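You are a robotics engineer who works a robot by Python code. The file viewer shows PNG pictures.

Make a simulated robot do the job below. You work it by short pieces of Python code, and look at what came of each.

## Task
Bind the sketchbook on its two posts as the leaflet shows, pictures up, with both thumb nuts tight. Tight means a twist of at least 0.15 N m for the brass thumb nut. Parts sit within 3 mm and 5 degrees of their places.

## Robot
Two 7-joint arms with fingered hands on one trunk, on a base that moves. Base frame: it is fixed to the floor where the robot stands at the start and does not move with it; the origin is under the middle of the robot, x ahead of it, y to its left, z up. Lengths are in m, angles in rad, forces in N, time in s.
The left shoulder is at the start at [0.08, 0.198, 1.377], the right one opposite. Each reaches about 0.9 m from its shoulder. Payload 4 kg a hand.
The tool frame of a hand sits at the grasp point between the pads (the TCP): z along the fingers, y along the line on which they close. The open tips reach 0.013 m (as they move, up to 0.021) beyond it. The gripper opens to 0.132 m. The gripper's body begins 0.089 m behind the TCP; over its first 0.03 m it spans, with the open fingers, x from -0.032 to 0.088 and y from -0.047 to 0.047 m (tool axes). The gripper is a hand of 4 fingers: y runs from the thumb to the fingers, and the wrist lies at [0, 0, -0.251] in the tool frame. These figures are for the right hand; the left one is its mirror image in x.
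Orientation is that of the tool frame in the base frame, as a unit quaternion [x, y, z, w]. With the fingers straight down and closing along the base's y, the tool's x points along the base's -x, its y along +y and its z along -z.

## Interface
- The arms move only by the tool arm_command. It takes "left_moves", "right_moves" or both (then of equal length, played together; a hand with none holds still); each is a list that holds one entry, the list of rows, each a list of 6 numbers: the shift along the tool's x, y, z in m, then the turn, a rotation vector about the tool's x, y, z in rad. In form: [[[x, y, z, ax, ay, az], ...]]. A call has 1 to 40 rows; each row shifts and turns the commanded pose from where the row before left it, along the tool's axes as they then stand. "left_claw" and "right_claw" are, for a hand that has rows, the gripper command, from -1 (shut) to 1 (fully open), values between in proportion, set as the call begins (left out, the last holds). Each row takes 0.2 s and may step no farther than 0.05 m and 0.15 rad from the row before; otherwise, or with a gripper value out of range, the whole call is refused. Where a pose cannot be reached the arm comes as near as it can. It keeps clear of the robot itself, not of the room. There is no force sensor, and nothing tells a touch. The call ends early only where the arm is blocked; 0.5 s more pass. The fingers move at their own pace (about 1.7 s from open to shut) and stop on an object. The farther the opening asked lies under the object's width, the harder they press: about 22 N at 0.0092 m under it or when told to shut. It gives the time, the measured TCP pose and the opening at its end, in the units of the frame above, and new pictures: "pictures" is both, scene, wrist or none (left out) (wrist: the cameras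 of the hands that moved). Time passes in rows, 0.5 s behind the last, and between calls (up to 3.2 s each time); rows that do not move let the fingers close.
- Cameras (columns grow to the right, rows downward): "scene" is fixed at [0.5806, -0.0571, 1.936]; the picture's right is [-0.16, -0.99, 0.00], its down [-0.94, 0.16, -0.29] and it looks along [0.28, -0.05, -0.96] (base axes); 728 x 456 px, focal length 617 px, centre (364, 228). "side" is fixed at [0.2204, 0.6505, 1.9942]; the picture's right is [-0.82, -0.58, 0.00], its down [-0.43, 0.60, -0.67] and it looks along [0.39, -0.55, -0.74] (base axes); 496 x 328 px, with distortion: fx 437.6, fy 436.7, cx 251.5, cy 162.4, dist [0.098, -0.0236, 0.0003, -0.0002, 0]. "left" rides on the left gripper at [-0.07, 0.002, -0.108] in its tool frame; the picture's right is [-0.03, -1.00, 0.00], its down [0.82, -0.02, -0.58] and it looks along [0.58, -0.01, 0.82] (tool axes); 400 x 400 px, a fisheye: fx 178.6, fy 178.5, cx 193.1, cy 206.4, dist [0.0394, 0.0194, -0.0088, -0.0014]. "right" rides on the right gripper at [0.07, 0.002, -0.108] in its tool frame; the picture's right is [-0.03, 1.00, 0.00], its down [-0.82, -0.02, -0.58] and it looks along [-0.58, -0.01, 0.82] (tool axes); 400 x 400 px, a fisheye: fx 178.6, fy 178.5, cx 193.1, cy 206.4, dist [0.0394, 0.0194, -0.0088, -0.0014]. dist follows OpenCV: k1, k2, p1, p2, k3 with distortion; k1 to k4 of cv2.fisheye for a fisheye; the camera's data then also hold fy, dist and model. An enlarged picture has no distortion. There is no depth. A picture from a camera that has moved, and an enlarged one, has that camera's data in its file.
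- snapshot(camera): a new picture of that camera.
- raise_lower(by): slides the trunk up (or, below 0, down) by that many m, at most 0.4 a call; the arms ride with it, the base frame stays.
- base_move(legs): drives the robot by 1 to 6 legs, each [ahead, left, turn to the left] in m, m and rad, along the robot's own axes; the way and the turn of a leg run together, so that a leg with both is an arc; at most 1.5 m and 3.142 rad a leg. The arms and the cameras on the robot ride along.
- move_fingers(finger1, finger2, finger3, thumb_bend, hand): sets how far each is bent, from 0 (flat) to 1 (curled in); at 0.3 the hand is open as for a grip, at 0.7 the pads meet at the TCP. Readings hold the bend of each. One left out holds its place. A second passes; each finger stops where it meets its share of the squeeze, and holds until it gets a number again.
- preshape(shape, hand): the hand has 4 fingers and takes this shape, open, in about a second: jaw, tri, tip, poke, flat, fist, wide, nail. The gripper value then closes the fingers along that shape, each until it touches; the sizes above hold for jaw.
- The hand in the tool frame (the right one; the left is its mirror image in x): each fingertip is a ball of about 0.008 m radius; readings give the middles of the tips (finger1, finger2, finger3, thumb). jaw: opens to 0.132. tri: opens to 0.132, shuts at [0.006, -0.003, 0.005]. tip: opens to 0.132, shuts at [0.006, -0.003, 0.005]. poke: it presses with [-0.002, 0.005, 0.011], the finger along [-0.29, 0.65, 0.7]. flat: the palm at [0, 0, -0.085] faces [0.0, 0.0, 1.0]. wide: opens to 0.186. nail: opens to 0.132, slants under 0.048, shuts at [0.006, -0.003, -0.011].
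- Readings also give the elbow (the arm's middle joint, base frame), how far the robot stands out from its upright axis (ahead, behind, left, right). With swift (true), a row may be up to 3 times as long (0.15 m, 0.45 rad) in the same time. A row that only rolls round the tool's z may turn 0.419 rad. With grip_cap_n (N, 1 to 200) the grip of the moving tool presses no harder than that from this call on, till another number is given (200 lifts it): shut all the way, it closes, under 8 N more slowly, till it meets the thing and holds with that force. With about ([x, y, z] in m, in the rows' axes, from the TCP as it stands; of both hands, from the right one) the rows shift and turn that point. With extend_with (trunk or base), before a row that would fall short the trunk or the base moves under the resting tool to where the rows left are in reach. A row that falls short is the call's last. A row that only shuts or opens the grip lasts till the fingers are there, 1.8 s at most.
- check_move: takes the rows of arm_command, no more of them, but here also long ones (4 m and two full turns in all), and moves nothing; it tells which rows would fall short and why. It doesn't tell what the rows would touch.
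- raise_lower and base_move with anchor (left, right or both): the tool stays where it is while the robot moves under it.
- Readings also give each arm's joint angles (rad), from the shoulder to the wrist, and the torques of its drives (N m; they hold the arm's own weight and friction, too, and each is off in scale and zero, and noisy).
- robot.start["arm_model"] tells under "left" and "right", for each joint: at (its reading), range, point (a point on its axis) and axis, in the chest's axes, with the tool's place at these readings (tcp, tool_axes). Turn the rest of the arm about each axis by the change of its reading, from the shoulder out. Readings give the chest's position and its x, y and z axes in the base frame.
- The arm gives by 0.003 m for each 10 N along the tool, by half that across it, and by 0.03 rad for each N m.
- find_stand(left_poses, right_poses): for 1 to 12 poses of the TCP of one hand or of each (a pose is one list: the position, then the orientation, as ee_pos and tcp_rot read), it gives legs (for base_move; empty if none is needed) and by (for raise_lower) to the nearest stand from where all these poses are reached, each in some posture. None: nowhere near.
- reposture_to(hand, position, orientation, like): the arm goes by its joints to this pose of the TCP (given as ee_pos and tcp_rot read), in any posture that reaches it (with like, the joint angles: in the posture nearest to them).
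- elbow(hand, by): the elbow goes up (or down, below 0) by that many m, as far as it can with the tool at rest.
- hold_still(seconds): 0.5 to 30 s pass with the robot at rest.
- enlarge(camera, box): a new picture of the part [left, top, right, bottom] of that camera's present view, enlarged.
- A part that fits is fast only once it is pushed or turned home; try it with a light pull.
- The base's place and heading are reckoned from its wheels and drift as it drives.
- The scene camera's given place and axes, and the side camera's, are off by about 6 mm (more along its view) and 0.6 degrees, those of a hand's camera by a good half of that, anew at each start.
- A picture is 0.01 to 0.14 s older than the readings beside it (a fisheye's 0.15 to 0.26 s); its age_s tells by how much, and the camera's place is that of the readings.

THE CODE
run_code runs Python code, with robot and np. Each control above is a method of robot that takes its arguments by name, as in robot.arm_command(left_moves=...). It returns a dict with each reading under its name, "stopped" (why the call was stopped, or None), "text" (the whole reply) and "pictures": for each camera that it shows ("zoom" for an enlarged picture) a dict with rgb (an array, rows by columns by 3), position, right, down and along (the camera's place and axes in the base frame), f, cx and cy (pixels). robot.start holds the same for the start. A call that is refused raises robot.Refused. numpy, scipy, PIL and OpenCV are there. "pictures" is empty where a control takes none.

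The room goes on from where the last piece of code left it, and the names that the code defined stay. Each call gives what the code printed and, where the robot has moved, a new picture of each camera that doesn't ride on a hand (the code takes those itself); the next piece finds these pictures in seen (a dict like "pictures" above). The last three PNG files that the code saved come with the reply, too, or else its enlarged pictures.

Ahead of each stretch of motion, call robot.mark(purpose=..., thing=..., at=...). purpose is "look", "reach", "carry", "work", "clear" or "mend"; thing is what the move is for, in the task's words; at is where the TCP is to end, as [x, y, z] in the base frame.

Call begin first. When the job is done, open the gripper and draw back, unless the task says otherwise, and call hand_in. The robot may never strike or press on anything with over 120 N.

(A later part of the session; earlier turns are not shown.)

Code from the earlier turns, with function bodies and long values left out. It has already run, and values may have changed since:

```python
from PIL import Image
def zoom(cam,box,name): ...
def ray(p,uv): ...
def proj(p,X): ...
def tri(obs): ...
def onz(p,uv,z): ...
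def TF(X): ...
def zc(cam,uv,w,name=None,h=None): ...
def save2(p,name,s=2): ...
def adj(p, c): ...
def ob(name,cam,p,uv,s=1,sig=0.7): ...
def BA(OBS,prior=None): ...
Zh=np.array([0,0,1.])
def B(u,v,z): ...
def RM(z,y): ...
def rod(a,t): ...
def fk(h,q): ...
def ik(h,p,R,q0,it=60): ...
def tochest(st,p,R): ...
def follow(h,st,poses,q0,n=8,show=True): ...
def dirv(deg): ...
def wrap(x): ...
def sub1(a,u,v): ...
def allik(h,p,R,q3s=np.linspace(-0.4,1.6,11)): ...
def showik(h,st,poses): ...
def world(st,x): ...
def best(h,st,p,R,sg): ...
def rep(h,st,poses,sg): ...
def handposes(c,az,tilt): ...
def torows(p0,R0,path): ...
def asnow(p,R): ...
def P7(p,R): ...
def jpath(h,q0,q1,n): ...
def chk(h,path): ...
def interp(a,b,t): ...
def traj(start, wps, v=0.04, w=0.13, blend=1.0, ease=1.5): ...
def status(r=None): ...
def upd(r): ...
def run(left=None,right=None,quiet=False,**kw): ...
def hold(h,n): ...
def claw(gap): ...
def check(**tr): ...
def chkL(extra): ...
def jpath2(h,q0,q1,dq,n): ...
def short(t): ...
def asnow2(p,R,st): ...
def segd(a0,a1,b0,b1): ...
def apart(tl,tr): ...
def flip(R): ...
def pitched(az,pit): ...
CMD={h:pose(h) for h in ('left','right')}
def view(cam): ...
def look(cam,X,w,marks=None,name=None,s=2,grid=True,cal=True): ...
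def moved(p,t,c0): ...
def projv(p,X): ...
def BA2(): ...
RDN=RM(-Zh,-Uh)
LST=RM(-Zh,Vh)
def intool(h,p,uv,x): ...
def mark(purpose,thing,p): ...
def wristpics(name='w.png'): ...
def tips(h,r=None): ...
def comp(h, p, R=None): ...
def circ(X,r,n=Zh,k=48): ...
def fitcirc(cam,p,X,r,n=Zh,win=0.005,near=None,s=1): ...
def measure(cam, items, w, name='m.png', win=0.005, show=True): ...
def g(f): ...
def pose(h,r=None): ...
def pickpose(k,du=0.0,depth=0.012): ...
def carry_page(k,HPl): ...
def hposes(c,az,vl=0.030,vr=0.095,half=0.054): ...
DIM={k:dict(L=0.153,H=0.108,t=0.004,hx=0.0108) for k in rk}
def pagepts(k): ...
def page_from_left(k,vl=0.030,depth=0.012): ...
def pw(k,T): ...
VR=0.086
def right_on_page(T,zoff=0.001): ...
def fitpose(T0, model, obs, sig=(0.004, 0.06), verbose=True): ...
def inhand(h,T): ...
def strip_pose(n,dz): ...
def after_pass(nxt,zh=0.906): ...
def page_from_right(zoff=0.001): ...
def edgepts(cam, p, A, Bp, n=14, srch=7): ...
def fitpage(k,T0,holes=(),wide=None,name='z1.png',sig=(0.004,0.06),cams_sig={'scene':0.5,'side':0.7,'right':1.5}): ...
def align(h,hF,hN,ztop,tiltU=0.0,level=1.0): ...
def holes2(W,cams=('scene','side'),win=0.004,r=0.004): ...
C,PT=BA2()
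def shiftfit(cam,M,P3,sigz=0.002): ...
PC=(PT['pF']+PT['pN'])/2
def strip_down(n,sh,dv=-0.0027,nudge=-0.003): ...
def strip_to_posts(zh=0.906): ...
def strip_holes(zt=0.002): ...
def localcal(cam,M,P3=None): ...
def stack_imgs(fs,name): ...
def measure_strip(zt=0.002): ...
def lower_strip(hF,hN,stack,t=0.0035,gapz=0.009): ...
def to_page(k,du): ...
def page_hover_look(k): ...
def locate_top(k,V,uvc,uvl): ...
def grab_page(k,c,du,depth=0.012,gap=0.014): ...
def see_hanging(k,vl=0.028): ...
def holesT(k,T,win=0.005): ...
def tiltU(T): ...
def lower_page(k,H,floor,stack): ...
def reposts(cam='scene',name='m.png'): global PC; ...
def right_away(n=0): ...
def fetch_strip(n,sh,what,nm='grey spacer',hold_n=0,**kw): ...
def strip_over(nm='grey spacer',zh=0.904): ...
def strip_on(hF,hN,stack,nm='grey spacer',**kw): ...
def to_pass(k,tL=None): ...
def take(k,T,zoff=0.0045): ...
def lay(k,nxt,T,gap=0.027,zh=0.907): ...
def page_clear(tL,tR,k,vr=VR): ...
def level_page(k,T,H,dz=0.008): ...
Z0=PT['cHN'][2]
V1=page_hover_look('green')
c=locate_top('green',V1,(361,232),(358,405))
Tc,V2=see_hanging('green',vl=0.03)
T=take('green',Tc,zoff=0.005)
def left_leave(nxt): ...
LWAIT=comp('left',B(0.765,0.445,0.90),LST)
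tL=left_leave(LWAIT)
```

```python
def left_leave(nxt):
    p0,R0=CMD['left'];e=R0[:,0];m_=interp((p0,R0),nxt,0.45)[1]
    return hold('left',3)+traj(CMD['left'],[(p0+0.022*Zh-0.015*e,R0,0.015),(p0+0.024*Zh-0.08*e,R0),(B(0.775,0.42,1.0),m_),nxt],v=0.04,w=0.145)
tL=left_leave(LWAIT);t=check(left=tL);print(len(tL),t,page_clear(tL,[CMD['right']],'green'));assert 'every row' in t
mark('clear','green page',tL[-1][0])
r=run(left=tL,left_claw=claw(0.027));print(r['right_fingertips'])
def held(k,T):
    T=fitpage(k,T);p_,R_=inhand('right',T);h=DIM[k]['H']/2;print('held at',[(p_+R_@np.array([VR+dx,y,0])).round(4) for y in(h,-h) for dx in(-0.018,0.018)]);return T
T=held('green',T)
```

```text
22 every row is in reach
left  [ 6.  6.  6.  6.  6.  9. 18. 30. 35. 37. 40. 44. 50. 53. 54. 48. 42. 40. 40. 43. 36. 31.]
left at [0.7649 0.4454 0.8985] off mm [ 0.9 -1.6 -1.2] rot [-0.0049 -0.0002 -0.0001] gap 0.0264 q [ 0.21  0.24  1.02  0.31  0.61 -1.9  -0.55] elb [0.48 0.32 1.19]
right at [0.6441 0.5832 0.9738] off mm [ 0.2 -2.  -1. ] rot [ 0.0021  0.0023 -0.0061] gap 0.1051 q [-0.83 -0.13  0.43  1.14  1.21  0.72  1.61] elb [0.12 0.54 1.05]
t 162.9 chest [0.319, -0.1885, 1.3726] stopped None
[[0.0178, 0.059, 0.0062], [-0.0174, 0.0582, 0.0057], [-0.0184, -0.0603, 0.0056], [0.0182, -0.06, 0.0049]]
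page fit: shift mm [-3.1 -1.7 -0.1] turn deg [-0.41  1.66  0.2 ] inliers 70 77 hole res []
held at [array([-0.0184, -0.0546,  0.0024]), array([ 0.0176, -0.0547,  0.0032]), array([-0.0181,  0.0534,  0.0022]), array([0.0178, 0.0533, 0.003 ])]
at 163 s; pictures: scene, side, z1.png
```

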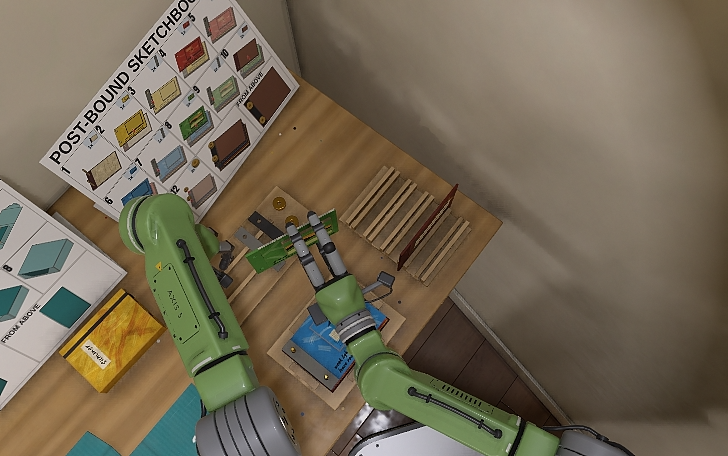

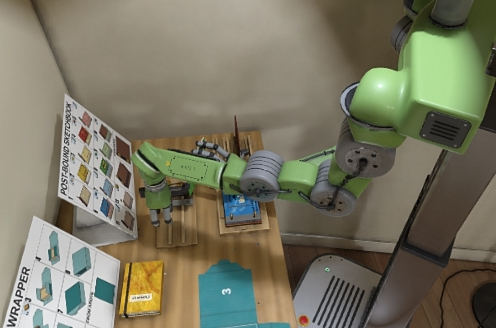

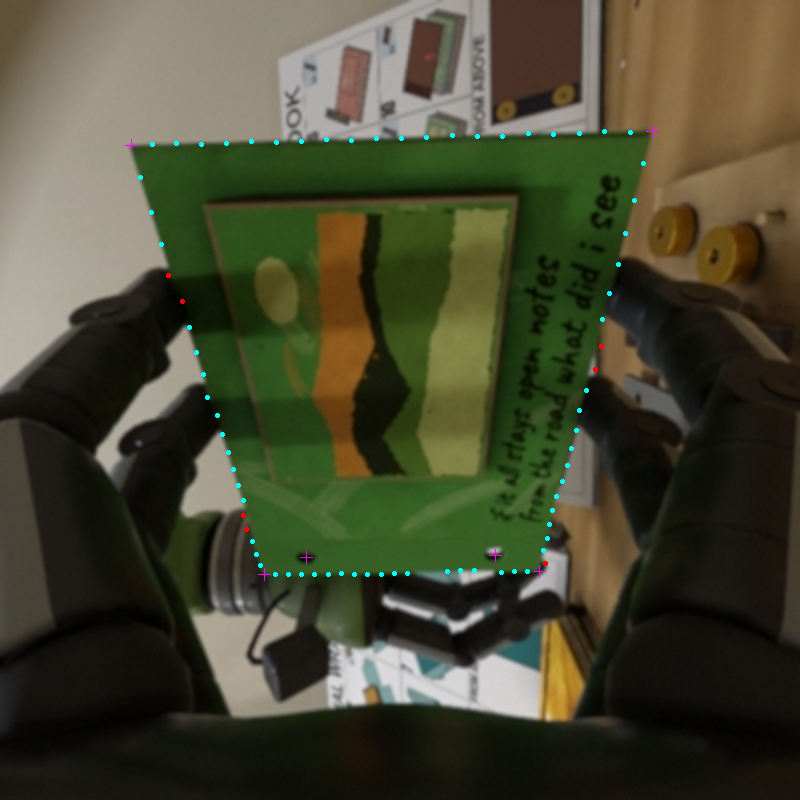

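```python
import inspect
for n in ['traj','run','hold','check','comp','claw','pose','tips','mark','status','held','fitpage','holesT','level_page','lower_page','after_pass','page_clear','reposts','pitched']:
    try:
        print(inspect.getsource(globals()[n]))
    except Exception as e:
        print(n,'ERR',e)
print(status())
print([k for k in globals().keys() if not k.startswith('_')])
```

```text
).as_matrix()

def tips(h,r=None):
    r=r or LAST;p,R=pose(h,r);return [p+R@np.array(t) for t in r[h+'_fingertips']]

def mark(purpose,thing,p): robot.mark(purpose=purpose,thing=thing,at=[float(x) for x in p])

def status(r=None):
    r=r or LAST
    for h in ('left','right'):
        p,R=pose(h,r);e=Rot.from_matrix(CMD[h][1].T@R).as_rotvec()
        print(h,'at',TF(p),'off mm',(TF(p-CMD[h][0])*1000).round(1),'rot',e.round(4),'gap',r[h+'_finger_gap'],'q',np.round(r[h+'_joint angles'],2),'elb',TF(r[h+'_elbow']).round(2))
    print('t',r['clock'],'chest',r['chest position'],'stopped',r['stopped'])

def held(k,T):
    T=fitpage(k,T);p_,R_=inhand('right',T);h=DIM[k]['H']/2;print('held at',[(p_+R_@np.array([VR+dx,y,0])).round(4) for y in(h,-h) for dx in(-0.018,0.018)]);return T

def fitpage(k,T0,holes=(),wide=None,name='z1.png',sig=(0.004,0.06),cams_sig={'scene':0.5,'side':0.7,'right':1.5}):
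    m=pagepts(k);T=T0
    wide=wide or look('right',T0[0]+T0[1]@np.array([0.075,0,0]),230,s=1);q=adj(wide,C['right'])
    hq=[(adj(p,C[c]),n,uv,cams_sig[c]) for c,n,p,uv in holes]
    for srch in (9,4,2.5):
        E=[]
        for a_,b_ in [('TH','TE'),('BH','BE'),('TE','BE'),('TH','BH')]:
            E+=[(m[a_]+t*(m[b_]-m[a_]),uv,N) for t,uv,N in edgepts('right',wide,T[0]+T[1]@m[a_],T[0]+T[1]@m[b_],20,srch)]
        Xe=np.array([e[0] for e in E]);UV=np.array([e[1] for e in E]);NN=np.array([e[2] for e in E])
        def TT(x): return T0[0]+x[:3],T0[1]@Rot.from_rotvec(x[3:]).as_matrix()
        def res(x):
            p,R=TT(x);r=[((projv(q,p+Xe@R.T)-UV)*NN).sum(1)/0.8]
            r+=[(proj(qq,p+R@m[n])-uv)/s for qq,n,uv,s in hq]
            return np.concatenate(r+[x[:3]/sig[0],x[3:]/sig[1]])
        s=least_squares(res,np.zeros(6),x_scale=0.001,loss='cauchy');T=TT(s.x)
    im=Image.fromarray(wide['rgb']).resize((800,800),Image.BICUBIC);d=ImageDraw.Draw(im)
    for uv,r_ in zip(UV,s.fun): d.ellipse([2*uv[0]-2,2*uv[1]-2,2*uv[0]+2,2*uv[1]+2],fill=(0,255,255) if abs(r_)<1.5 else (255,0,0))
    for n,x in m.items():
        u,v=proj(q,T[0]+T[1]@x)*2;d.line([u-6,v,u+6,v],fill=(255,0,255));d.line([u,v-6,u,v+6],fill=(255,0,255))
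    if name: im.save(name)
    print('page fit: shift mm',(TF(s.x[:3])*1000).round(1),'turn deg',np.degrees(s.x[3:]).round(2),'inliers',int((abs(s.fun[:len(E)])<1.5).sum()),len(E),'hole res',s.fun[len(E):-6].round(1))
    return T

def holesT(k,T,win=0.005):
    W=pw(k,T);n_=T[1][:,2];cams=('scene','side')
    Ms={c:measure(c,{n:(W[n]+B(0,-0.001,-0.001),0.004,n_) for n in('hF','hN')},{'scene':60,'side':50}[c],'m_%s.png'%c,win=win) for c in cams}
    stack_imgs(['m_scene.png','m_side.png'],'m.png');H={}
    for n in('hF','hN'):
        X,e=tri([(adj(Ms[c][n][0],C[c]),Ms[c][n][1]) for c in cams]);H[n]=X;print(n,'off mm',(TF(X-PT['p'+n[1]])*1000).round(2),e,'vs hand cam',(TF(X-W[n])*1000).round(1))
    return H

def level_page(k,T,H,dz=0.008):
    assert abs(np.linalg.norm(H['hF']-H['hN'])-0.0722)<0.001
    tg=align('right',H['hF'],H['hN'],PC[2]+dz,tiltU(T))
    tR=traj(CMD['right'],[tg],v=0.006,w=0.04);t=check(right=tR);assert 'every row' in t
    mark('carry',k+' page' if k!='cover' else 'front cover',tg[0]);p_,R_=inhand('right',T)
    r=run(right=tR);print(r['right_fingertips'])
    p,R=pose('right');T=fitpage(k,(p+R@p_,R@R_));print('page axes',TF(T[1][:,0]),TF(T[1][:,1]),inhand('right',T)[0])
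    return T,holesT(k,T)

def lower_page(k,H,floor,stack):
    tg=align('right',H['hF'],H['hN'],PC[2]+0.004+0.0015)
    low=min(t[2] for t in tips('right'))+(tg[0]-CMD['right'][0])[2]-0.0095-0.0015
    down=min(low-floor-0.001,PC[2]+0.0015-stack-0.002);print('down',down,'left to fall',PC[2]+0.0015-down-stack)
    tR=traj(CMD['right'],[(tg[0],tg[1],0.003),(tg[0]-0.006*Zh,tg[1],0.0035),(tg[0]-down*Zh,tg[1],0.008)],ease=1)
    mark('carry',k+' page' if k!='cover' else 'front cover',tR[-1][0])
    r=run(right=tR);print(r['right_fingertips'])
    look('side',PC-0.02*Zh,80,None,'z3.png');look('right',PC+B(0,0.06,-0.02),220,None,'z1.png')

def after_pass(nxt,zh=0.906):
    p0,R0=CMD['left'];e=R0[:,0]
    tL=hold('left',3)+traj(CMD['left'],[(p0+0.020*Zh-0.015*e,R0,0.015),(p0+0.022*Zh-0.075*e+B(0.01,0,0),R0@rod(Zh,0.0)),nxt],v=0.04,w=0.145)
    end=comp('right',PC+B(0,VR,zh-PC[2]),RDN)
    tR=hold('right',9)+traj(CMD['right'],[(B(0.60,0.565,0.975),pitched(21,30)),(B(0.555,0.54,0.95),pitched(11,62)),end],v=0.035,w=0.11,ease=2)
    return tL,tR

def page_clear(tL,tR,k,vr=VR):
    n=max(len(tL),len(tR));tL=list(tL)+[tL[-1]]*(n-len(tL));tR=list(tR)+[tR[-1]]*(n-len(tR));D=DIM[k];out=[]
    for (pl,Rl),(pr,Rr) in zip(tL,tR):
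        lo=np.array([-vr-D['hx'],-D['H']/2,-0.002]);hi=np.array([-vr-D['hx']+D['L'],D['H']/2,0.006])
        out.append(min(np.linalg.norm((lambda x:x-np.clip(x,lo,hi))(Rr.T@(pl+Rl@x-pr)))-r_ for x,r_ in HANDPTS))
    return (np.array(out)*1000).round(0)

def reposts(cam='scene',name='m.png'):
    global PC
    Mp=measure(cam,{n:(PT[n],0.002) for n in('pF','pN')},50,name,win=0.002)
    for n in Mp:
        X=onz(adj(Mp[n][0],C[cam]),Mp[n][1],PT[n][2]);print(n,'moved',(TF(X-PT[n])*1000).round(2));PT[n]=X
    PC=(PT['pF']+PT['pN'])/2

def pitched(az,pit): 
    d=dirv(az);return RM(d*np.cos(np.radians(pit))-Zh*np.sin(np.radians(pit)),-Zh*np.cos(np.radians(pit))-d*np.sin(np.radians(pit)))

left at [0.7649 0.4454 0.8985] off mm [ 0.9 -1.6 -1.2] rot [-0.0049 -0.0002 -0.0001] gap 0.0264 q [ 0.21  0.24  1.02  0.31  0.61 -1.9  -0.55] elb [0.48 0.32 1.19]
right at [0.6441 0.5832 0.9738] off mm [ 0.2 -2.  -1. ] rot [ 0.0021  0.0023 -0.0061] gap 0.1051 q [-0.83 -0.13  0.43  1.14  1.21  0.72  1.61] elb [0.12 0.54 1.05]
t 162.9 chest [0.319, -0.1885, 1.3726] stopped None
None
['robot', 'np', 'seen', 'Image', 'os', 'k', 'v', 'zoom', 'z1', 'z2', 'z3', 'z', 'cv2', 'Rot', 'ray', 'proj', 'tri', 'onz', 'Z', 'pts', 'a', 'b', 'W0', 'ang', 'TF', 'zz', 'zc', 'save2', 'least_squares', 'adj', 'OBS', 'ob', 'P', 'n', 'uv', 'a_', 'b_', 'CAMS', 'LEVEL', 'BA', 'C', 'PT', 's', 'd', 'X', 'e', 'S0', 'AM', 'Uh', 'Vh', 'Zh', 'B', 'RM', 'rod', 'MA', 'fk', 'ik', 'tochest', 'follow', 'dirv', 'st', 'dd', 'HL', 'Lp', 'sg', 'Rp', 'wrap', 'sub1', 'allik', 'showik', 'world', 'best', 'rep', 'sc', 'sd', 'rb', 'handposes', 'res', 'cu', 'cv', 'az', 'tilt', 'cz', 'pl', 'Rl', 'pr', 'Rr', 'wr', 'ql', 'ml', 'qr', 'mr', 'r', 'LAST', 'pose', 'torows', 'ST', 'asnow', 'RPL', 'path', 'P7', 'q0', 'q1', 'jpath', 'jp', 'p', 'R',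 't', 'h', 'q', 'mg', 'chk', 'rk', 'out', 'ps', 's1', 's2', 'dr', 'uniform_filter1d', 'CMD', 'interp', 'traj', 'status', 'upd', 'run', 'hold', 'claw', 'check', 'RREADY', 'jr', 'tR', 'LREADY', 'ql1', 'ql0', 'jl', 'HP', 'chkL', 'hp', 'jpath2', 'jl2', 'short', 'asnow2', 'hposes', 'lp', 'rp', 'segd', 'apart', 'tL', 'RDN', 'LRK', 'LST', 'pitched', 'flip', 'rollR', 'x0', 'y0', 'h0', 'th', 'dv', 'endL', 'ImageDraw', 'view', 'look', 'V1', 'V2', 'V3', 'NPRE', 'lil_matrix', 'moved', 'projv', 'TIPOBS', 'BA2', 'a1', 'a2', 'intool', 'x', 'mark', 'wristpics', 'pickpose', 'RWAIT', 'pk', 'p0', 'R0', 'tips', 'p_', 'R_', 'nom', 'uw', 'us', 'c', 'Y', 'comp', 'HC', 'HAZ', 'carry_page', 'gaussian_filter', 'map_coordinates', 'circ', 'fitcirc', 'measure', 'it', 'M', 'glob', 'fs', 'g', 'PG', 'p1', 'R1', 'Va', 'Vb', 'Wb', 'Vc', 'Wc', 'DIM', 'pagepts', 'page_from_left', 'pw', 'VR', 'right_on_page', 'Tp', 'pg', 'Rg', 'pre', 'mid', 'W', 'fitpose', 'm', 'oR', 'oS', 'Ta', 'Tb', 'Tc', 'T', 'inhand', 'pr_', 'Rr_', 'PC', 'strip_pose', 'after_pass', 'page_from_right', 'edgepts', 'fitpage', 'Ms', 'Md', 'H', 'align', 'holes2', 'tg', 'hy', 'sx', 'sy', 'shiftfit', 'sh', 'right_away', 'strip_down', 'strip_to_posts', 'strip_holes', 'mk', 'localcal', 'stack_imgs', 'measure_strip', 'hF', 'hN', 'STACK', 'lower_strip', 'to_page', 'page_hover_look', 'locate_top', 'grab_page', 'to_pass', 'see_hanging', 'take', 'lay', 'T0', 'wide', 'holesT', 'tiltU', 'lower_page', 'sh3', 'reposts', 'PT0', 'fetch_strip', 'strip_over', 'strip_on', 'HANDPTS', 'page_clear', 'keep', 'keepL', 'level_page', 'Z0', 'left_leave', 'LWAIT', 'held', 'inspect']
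at 163 s; pictures: none, as the robot has not moved
```

```python
p_,R_=inhand('right',T)
end=comp('right',PC+B(0,VR,0.907-PC[2]),RDN)
tR=traj(CMD['right'],[(B(0.60,0.565,0.975),pitched(21,30)),(B(0.555,0.54,0.95),pitched(11,62)),end],v=0.028,w=0.09,ease=3)
print(len(tR),check(right=tR),page_clear(hold('left',1),tR,'green'))
# lowest point of page along the path
m=pagepts('green')
print([round(min((p+R@(p_+R_@x))[2] for x in m.values()),3) for p,R in tR])
mark('carry','green page',tR[-1][0])
r=run(right=tR);print(r['right_fingertips'])
p,R=pose('right');T=fitpage('green',(p+R@p_,R@R_));print('page axes',TF(T[1][:,0]),TF(T[1][:,1]),inhand('right',T)[0])
```

```text
22 every row is in reach
right  [ 31.  31.  30.  30.  30.  30.  30.  29.  30.  32.  36.  42.  49.  58.  67.  78.  89. 101. 113. 122. 128. 131.]
[np.float64(0.921), np.float64(0.921), np.float64(0.921), np.float64(0.922), np.float64(0.923), np.float64(0.925), np.float64(0.926), np.float64(0.927), np.float64(0.926), np.float64(0.926), np.float64(0.925), np.float64(0.924), np.float64(0.924), np.float64(0.923), np.float64(0.921), np.float64(0.919), np.float64(0.916), np.float64(0.913), np.float64(0.91), np.float64(0.908), np.float64(0.907), np.float64(0.906)]
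left at [0.765  0.4453 0.8985] off mm [ 1.  -1.7 -1.2] rot [-0.0049 -0.0002  0.0006] gap 0.0264 q [ 0.21  0.24  1.01  0.31  0.61 -1.89 -0.56] elb [0.48 0.32 1.19]
right at [0.5255 0.5205 0.9061] off mm [ 0.4 -0.8 -1.9] rot [-0.0025  0.0066 -0.0004] gap 0.105 q [-0.71 -0.05  1.21  0.48  2.46  2.02 -0.58] elb [0.22 0.54 1.18]
t 167.6 chest [0.3189, -0.1885, 1.3752] stopped None
[[0.0178, 0.059, 0.0062], [-0.0174, 0.0582, 0.0057], [-0.0184, -0.0603, 0.0056], [0.0182, -0.06, 0.0049]]
page fit: shift mm [-0.  -0.4  1.6] turn deg [ 0.33  0.13 -0.13] inliers 69 74 hole res []
page axes [-0.0062  0.9998 -0.02  ] [ 1.      0.0062 -0.0004] [-0.0867 -0.0005 -0.0008]
at 168 s; pictures: scene, side, z1.png
```

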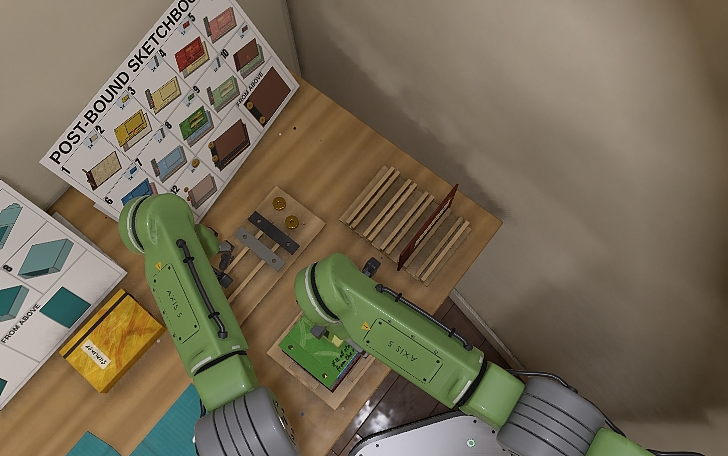

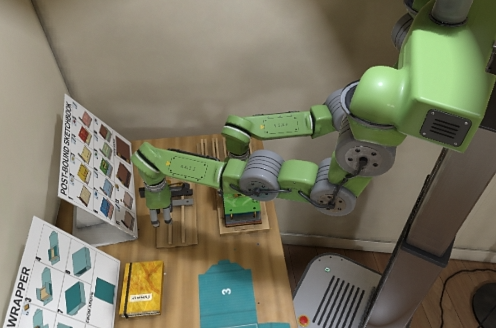

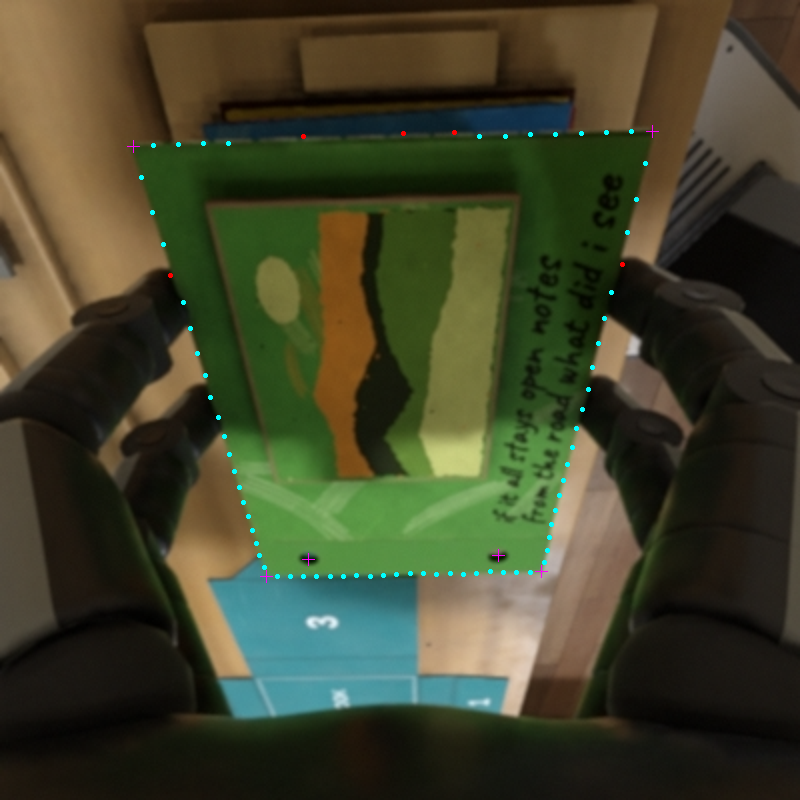

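```python
H=holesT('green',T);print(np.linalg.norm(H['hF']-H['hN']),tiltU(T),[TF(t).round(4) for t in tips('right')])
```

```text
hF off mm [ 1.49  0.28 16.08] [0.0, 0.0] vs hand cam [ 0.4 -0.6 -1. ]
hN off mm [ 1.73 -0.11 16.83] [0.0, 0.0] vs hand cam [ 0.5 -0.5 -0.2]
0.07190433406720882 -0.020035127155882643 [array([0.4664, 0.538 , 0.9003]), array([0.4674, 0.5028, 0.9006]), array([0.5859, 0.5025, 0.9001]), array([0.5854, 0.5391, 0.901 ])]
at 168 s; pictures: m.png
```

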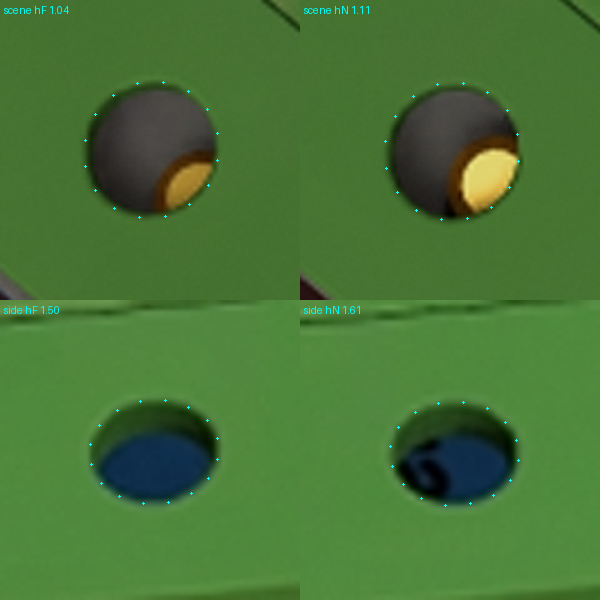

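```python
T,H=level_page('green',T,H)
```

```text
left at [0.7649 0.4452 0.8987] off mm [ 1.  -1.8 -1. ] rot [-0.0049 -0.0002  0.0006] gap 0.0264 q [ 0.21  0.24  1.01  0.31  0.61 -1.89 -0.56] elb [0.48 0.32 1.19]
right at [0.5253 0.5188 0.9005] off mm [ 1.4 -2.5 -0.8] rot [-0.0052  0.0067 -0.0011] gap 0.105 q [-0.72 -0.06  1.2   0.49  2.46  1.99 -0.56] elb [0.21 0.55 1.17]
t 168.5 chest [0.3186, -0.1887, 1.3752] stopped None
[[0.0178, 0.059, 0.0062], [-0.0174, 0.0582, 0.0057], [-0.0184, -0.0603, 0.0056], [0.0182, -0.06, 0.0049]]
page fit: shift mm [-2.3  3.5 -0.7] turn deg [-0.08  0.34  0.13] inliers 73 78 hole res []
page axes [ 0.0026  1.     -0.0059] [ 1.     -0.0025  0.0072] [-0.0832  0.0018 -0.    ]
hF off mm [-0.14 -0.78  8.6 ] [0.0, 0.0] vs hand cam [ 1.8 -3.1 -0.8]
hN off mm [-0.08 -0.67  8.22] [0.0, 0.0] vs hand cam [ 1.7 -3.1 -0.5]
at 169 s; pictures: scene, side, z1.png, m.png
```

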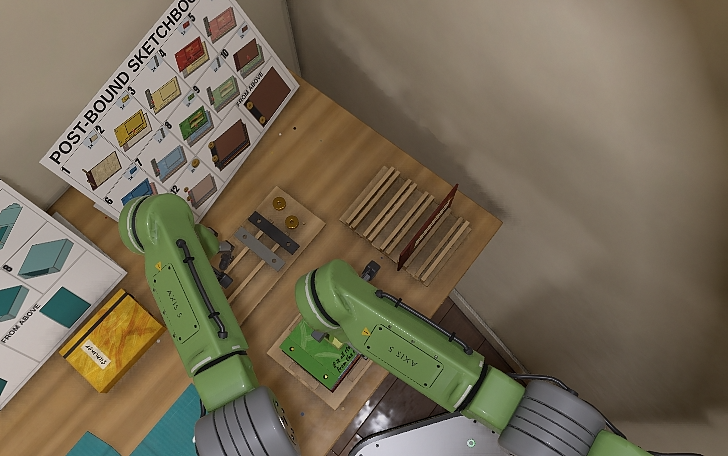

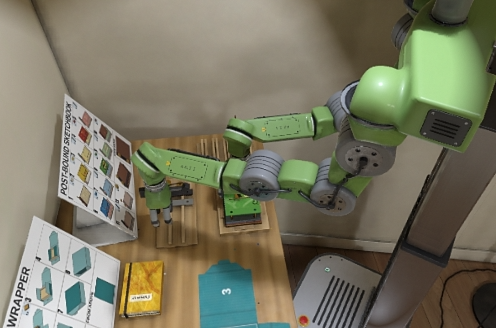

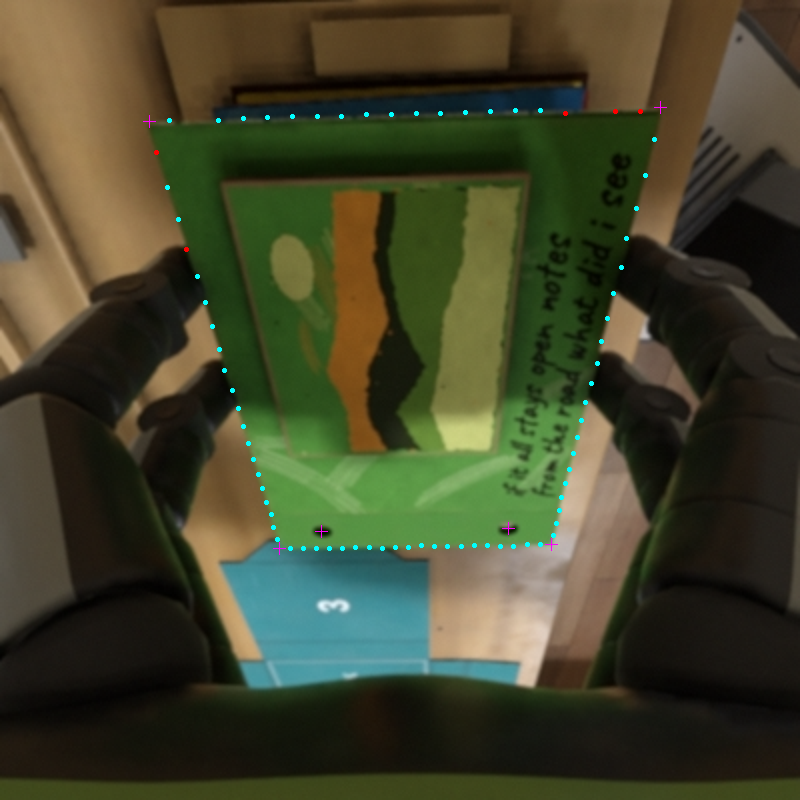

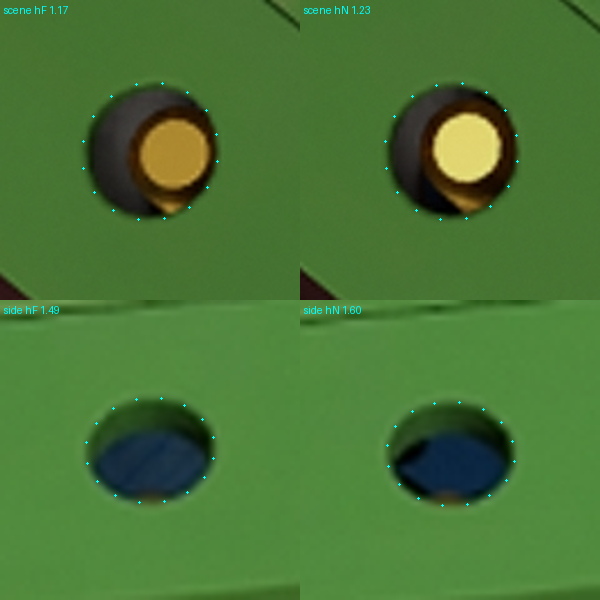

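```python
lower_page('green',H,Z0+0.018,Z0+0.024)
```

```text
down 0.02111798077890492 left to fall 0.007723739762424575
left at [0.7651 0.4453 0.8985] off mm [ 1.1 -1.6 -1.2] rot [-0.0049 -0.0002  0.0006] gap 0.0264 q [ 0.21  0.24  1.01  0.31  0.61 -1.89 -0.56] elb [0.48 0.32 1.19]
right at [0.5253 0.5199 0.8771] off mm [ 1.3 -2.1 -0.1] rot [-0.001   0.0067 -0.0026] gap 0.105 q [-0.72 -0.04  1.13  0.5   2.5   1.92 -0.53] elb [0.22 0.55 1.16]
t 170.1 chest [0.3189, -0.1886, 1.3752] stopped None
[[0.0178, 0.059, 0.0062], [-0.0174, 0.0582, 0.0057], [-0.0184, -0.0603, 0.0056], [0.0182, -0.06, 0.0049]]
at 170 s; pictures: scene, side, z3.png, z1.png
```

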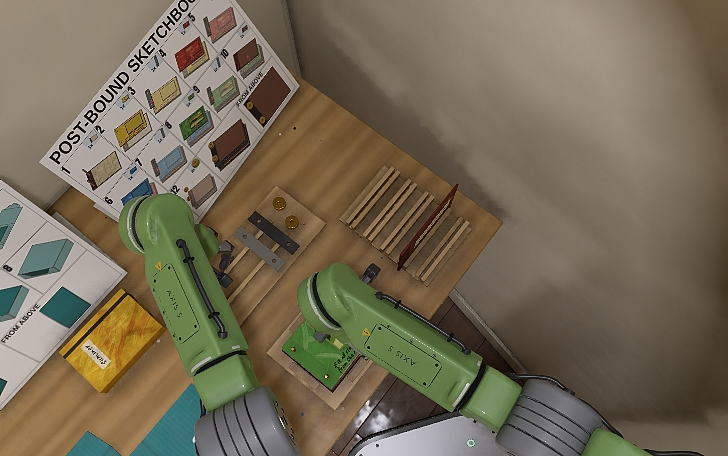

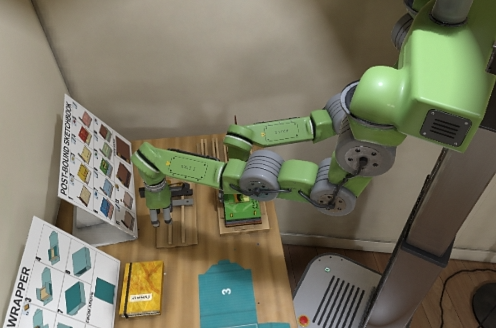

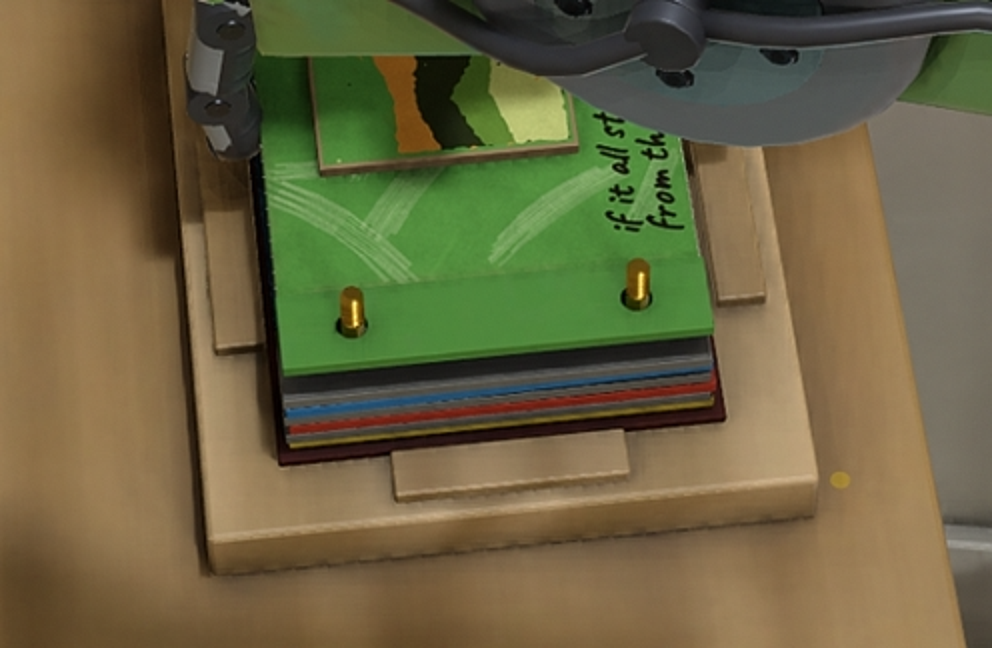

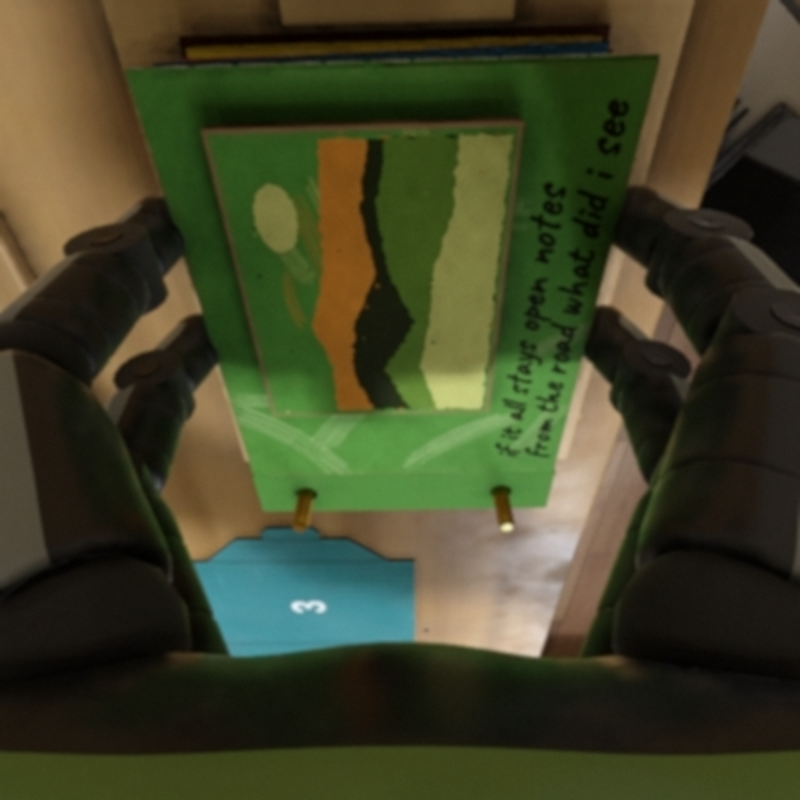

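```python
mark('clear','green page',pose('right')[0])
r=run(right=hold('right',1),right_claw=1.0)
reposts()
look('side',PC-0.02*Zh,80,None,'z3.png')
look('left',(PT['g4N']+PT['g4F'])/2,200,{n:PT[n] for n in ['g4N','g4F','kN','kF','nN','nF']},'z1.png')
print(TF(strip_pose('g4',0.04)[0]))
```

```text
left at [0.765  0.4453 0.8985] off mm [ 1.  -1.7 -1.2] rot [-0.0049 -0.0002  0.0006] gap 0.0264 q [ 0.21  0.24  1.01  0.31  0.61 -1.89 -0.56] elb [0.48 0.32 1.19]
right at [0.5252 0.5198 0.8772] off mm [ 1.2 -2.1 -0. ] rot [ 0.0017  0.0077 -0.0052] gap 0.1322 q [-0.72 -0.04  1.13  0.5   2.5   1.92 -0.53] elb [0.22 0.55 1.16]
t 171.4 chest [0.3188, -0.1886, 1.3752] stopped None
pF moved [ 0.04 -0.01  0.  ]
pN moved [0.08 0.08 0.  ]
[0.7544 0.531  0.8802]
at 171 s; pictures: scene, side, m.png, z3.png, z1.png
```

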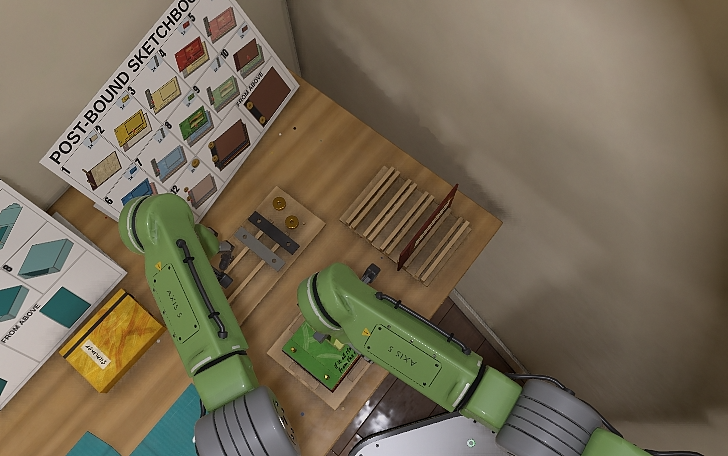

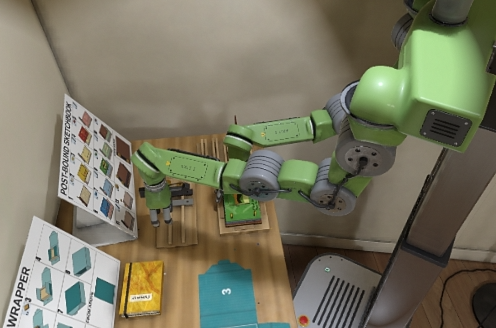

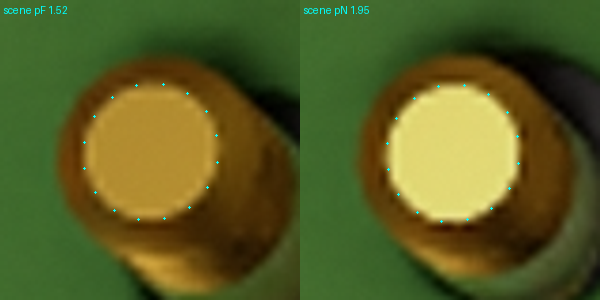

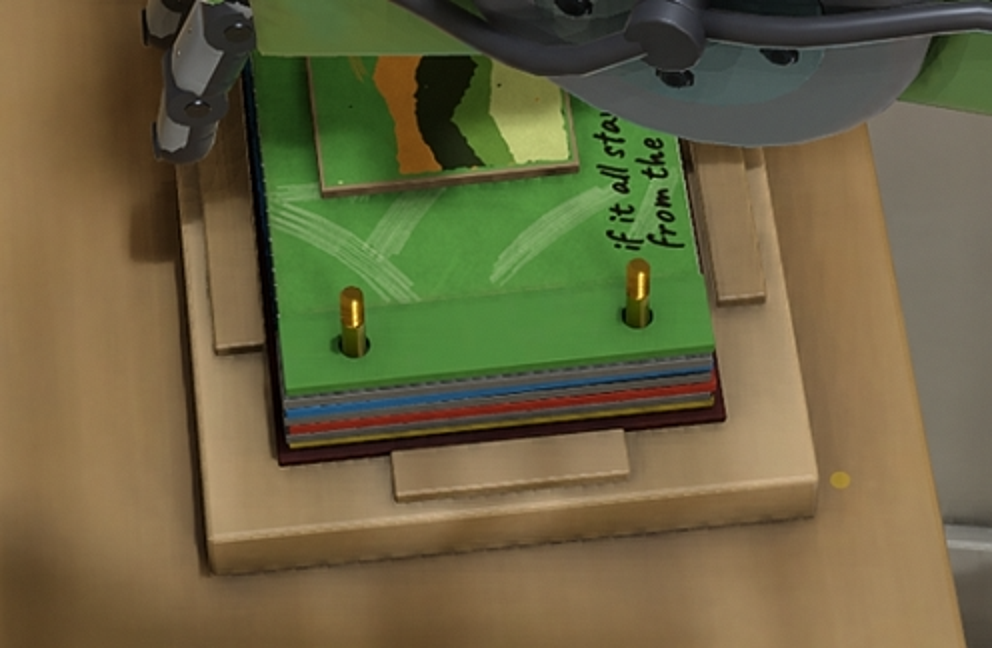

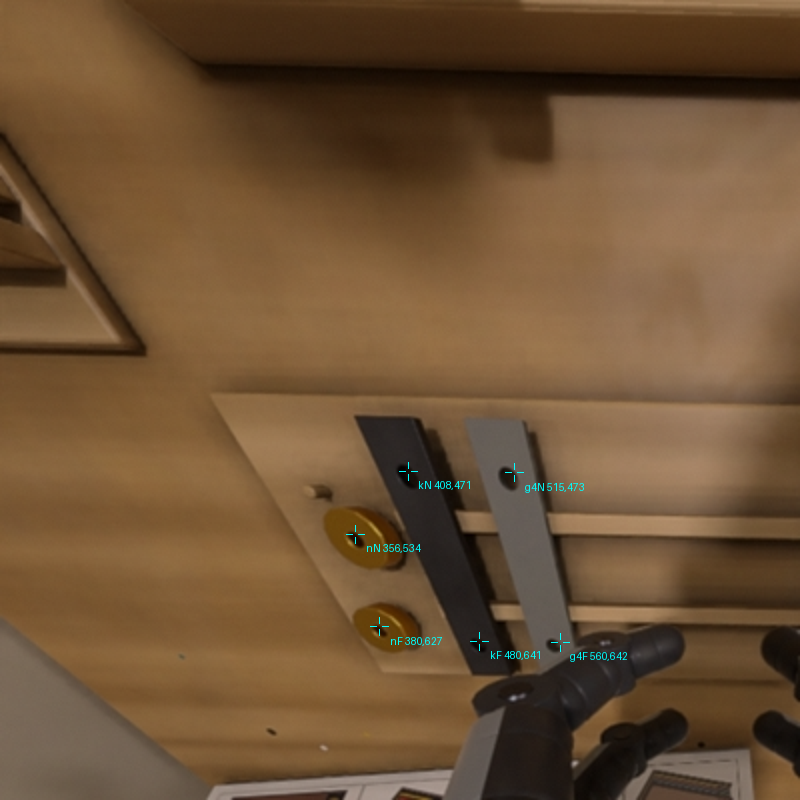

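```python
tR=right_away(0)
end=comp('left',strip_pose('g4',0.04)[0]+B(0,-0.001,0),LST)
tL=traj(CMD['left'],[end],v=0.025,ease=2);tL=hold('left',len(tR)-len(tL))+tL
print(len(tR),check(left=tL,right=tR),apart(tL,tR).round(2))
mark('reach','grey spacer',tL[-1][0])
r=run(left=tL,right=tR)
M=measure('left',{n:(PT[n],0.004) for n in ['g4N','g4F','kN','kF']},50,'m.png',win=0.006); sh=shiftfit('left',{n:M[n] for n in('g4N','g4F')},PT);shk=shiftfit('left',{n:M[n] for n in('kN','kF')},PT)
print(TF(sh),TF(shk))
look('left',pose('left')[0]+B(-0.015,0,-0.02),200,None,'z1.png')
```

```text
16 every row is in reach
left  [0.25 0.25 0.26 0.27 0.27 0.28 0.29 0.3  0.31 0.33 0.34 0.35 0.36 0.37 0.38 0.38]
left at [0.7536 0.5298 0.8808] off mm [ 0.3 -1.9 -0.6] rot [-0.0007  0.0057 -0.0007] gap 0.0264 q [ 0.06  0.46  0.75  0.29  0.56 -1.8  -0.44] elb [0.5  0.37 1.19]
right at [0.3766 0.5726 0.9486] off mm [ 1.6 -2.4 -1.4] rot [ 0.0021 -0.001  -0.0069] gap 0.1322 q [-0.93 -0.88  0.28  1.76  0.7   0.7   2.17] elb [-0.13  0.62  1.1 ]
t 175.9 chest [0.3168, -0.1901, 1.3696] stopped None
shift mm [ 1.02  2.21 -0.53] res [-5.5 -0.1  5.6  0.1 -0.3]
shift mm [0.91 0.74 0.51] res [-16.2   2.4  15.7  -2.3   0.3]
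[ 0.001   0.0022 -0.0005] [0.0009 0.0007 0.0005]
at 176 s; pictures: scene, side, m.png, z1.png
```

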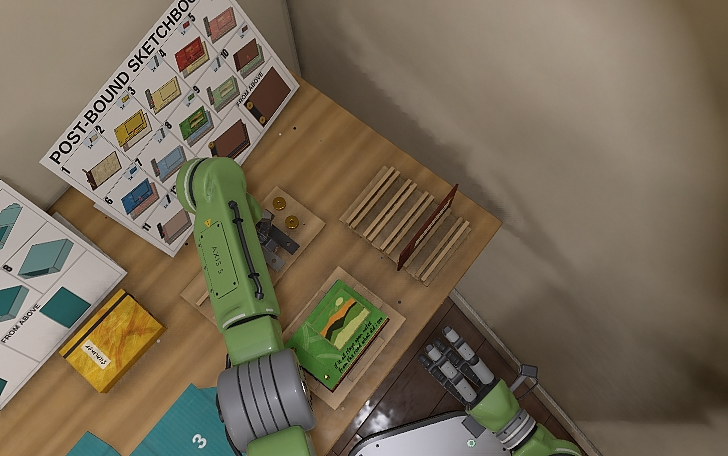

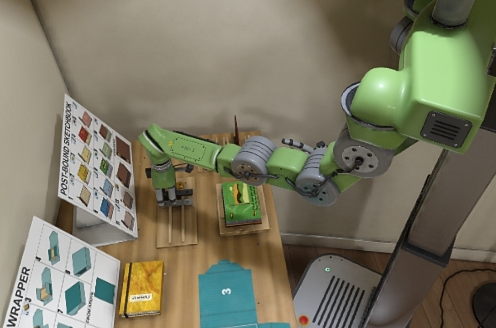

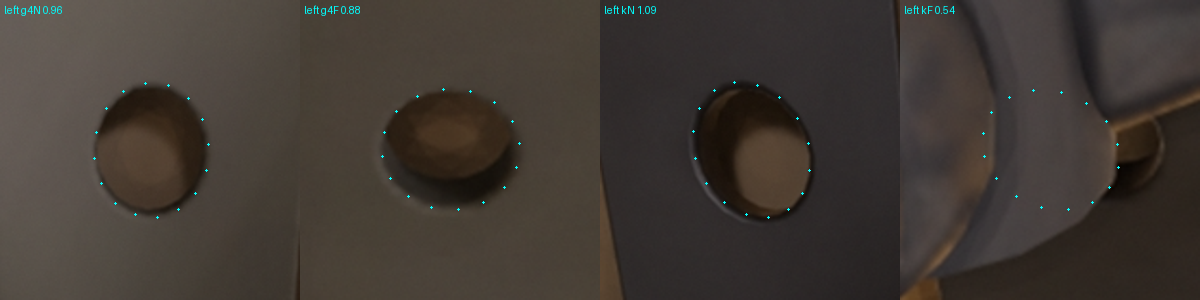

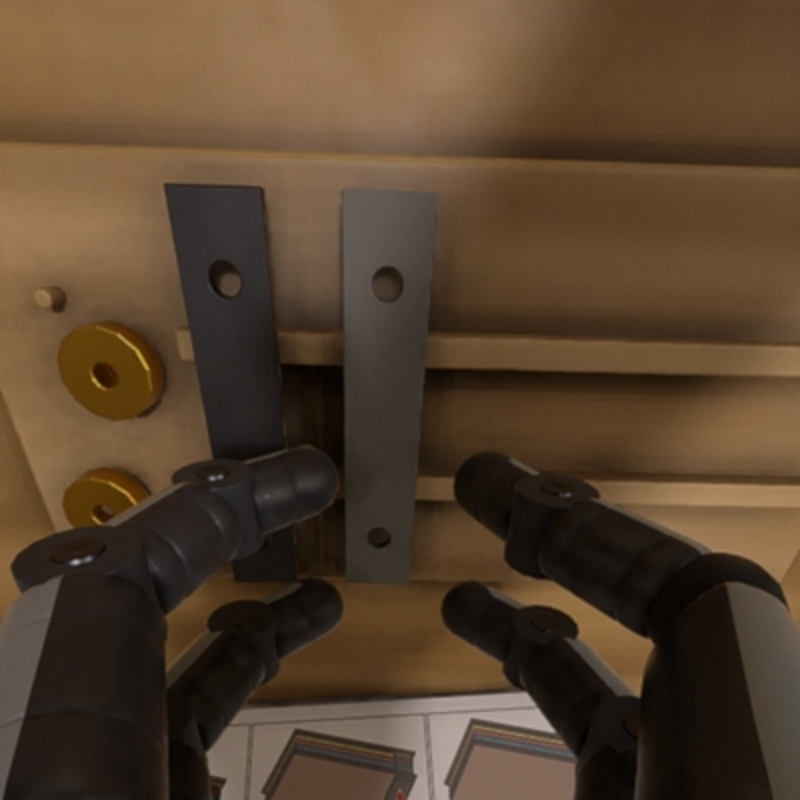

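```python
def pick_strip(n,sh,nm='grey spacer',**kw):
    tL=strip_down(n,sh,**kw)
    mark('reach',nm,tL[-1][0])
    run(left=tL,quiet=True)
    Va=look('left',pose('left')[0]+B(-0.015,0,0),170,None,s=1)
    mark('carry',nm,pose('left')[0]+0.012*Zh)
    r=run(left=hold('left',1),left_claw=-1.0,grip_cap_n=6,quiet=True);print(TF(pose('left')[0]),r['left_finger_gap'],r['left_fingertips'])
    Vb=look('left',pose('left')[0]+B(-0.015,0,0),170,None,s=1)
    assert 0.017<r['left_finger_gap']<0.023
    r=run(left=traj(CMD['left'],[(CMD['left'][0]+0.012*Zh,CMD['left'][1])],v=0.006,ease=1));print(r['left_finger_gap'])
    Vc=look('left',pose('left')[0]+B(-0.015,0,0),170,None,s=1)
    Image.fromarray(np.hstack([Va['rgb'],Vb['rgb'],Vc['rgb']])).save('z1.png')
pick_strip('g4',sh)
```

```text
[0.7569 0.5281 0.8433] 0.019 [[-0.0177, 0.017, 0.0051], [0.0183, 0.0172, 0.0051], [0.0174, -0.0169, 0.0051], [-0.0184, -0.0173, 0.0047]]
left at [0.7561 0.5292 0.8552] off mm [ 0.9 -0.3  0.8] rot [ 0.0007  0.0019 -0.0038] gap 0.019 q [ 0.07  0.52  0.63  0.28  0.52 -1.71 -0.49] elb [0.5  0.37 1.19]
right at [0.3766 0.5726 0.9486] off mm [ 1.6 -2.4 -1.4] rot [-0.0004 -0.001  -0.0082] gap 0.1322 q [-0.93 -0.88  0.28  1.76  0.7   0.7   2.17] elb [-0.13  0.62  1.1 ]
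t 179.4 chest [0.3168, -0.1901, 1.3696] stopped None
0.019
at 179 s; pictures: scene, side, z1.png
```

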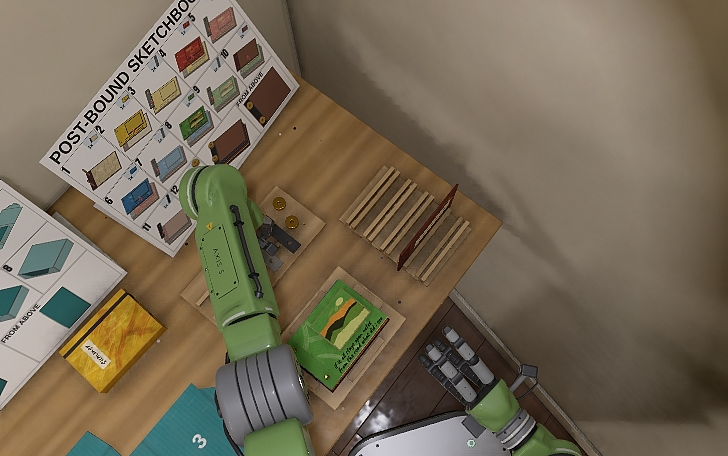

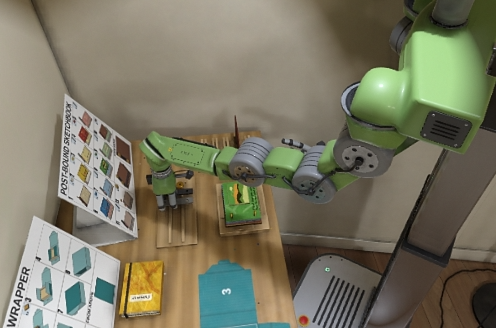

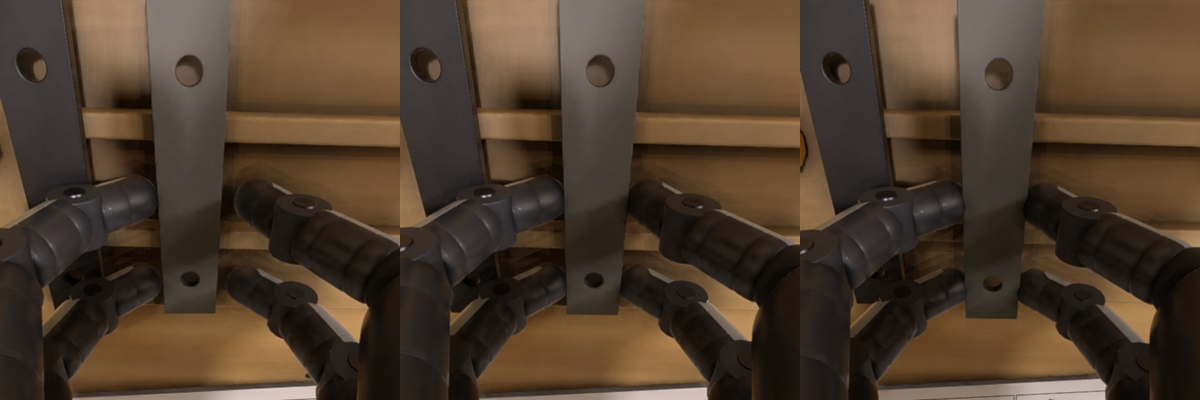

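```python
hF,hN=strip_over('grey spacer')
```

```text
every row is in reach
left 
left at [0.5458 0.4324 0.9042] off mm [ 0.1 -0.5  1. ] rot [ 0.0021 -0.0018 -0.0069] gap 0.019 q [-0.02 -0.82  1.52  1.    0.72 -2.11 -0.2 ] elb [0.3  0.25 1.15]
right at [0.3762 0.5723 0.9487] off mm [ 1.2 -2.7 -1.3] rot [ 0.0021 -0.001  -0.0069] gap 0.1322 q [-0.93 -0.9   0.31  1.75  0.7   0.69  2.17] elb [-0.13  0.62  1.11]
t 182.2 chest [0.3156, -0.1902, 1.3689] stopped None
0.019
local cal [ 0.5 -1.4 -0.1  0.6 -0.4  0.4] res [ 0.1 -0.3 -0.   0.5 -0.  -0.3]
hN off [-2.12 -1.06  9.7 ] 0.0005 hF off [-2.12 -1.03  9.94] | by pose [ 0.5 -0.7 10.9]
at 182 s; pictures: scene, side, m.png, z2.png
```

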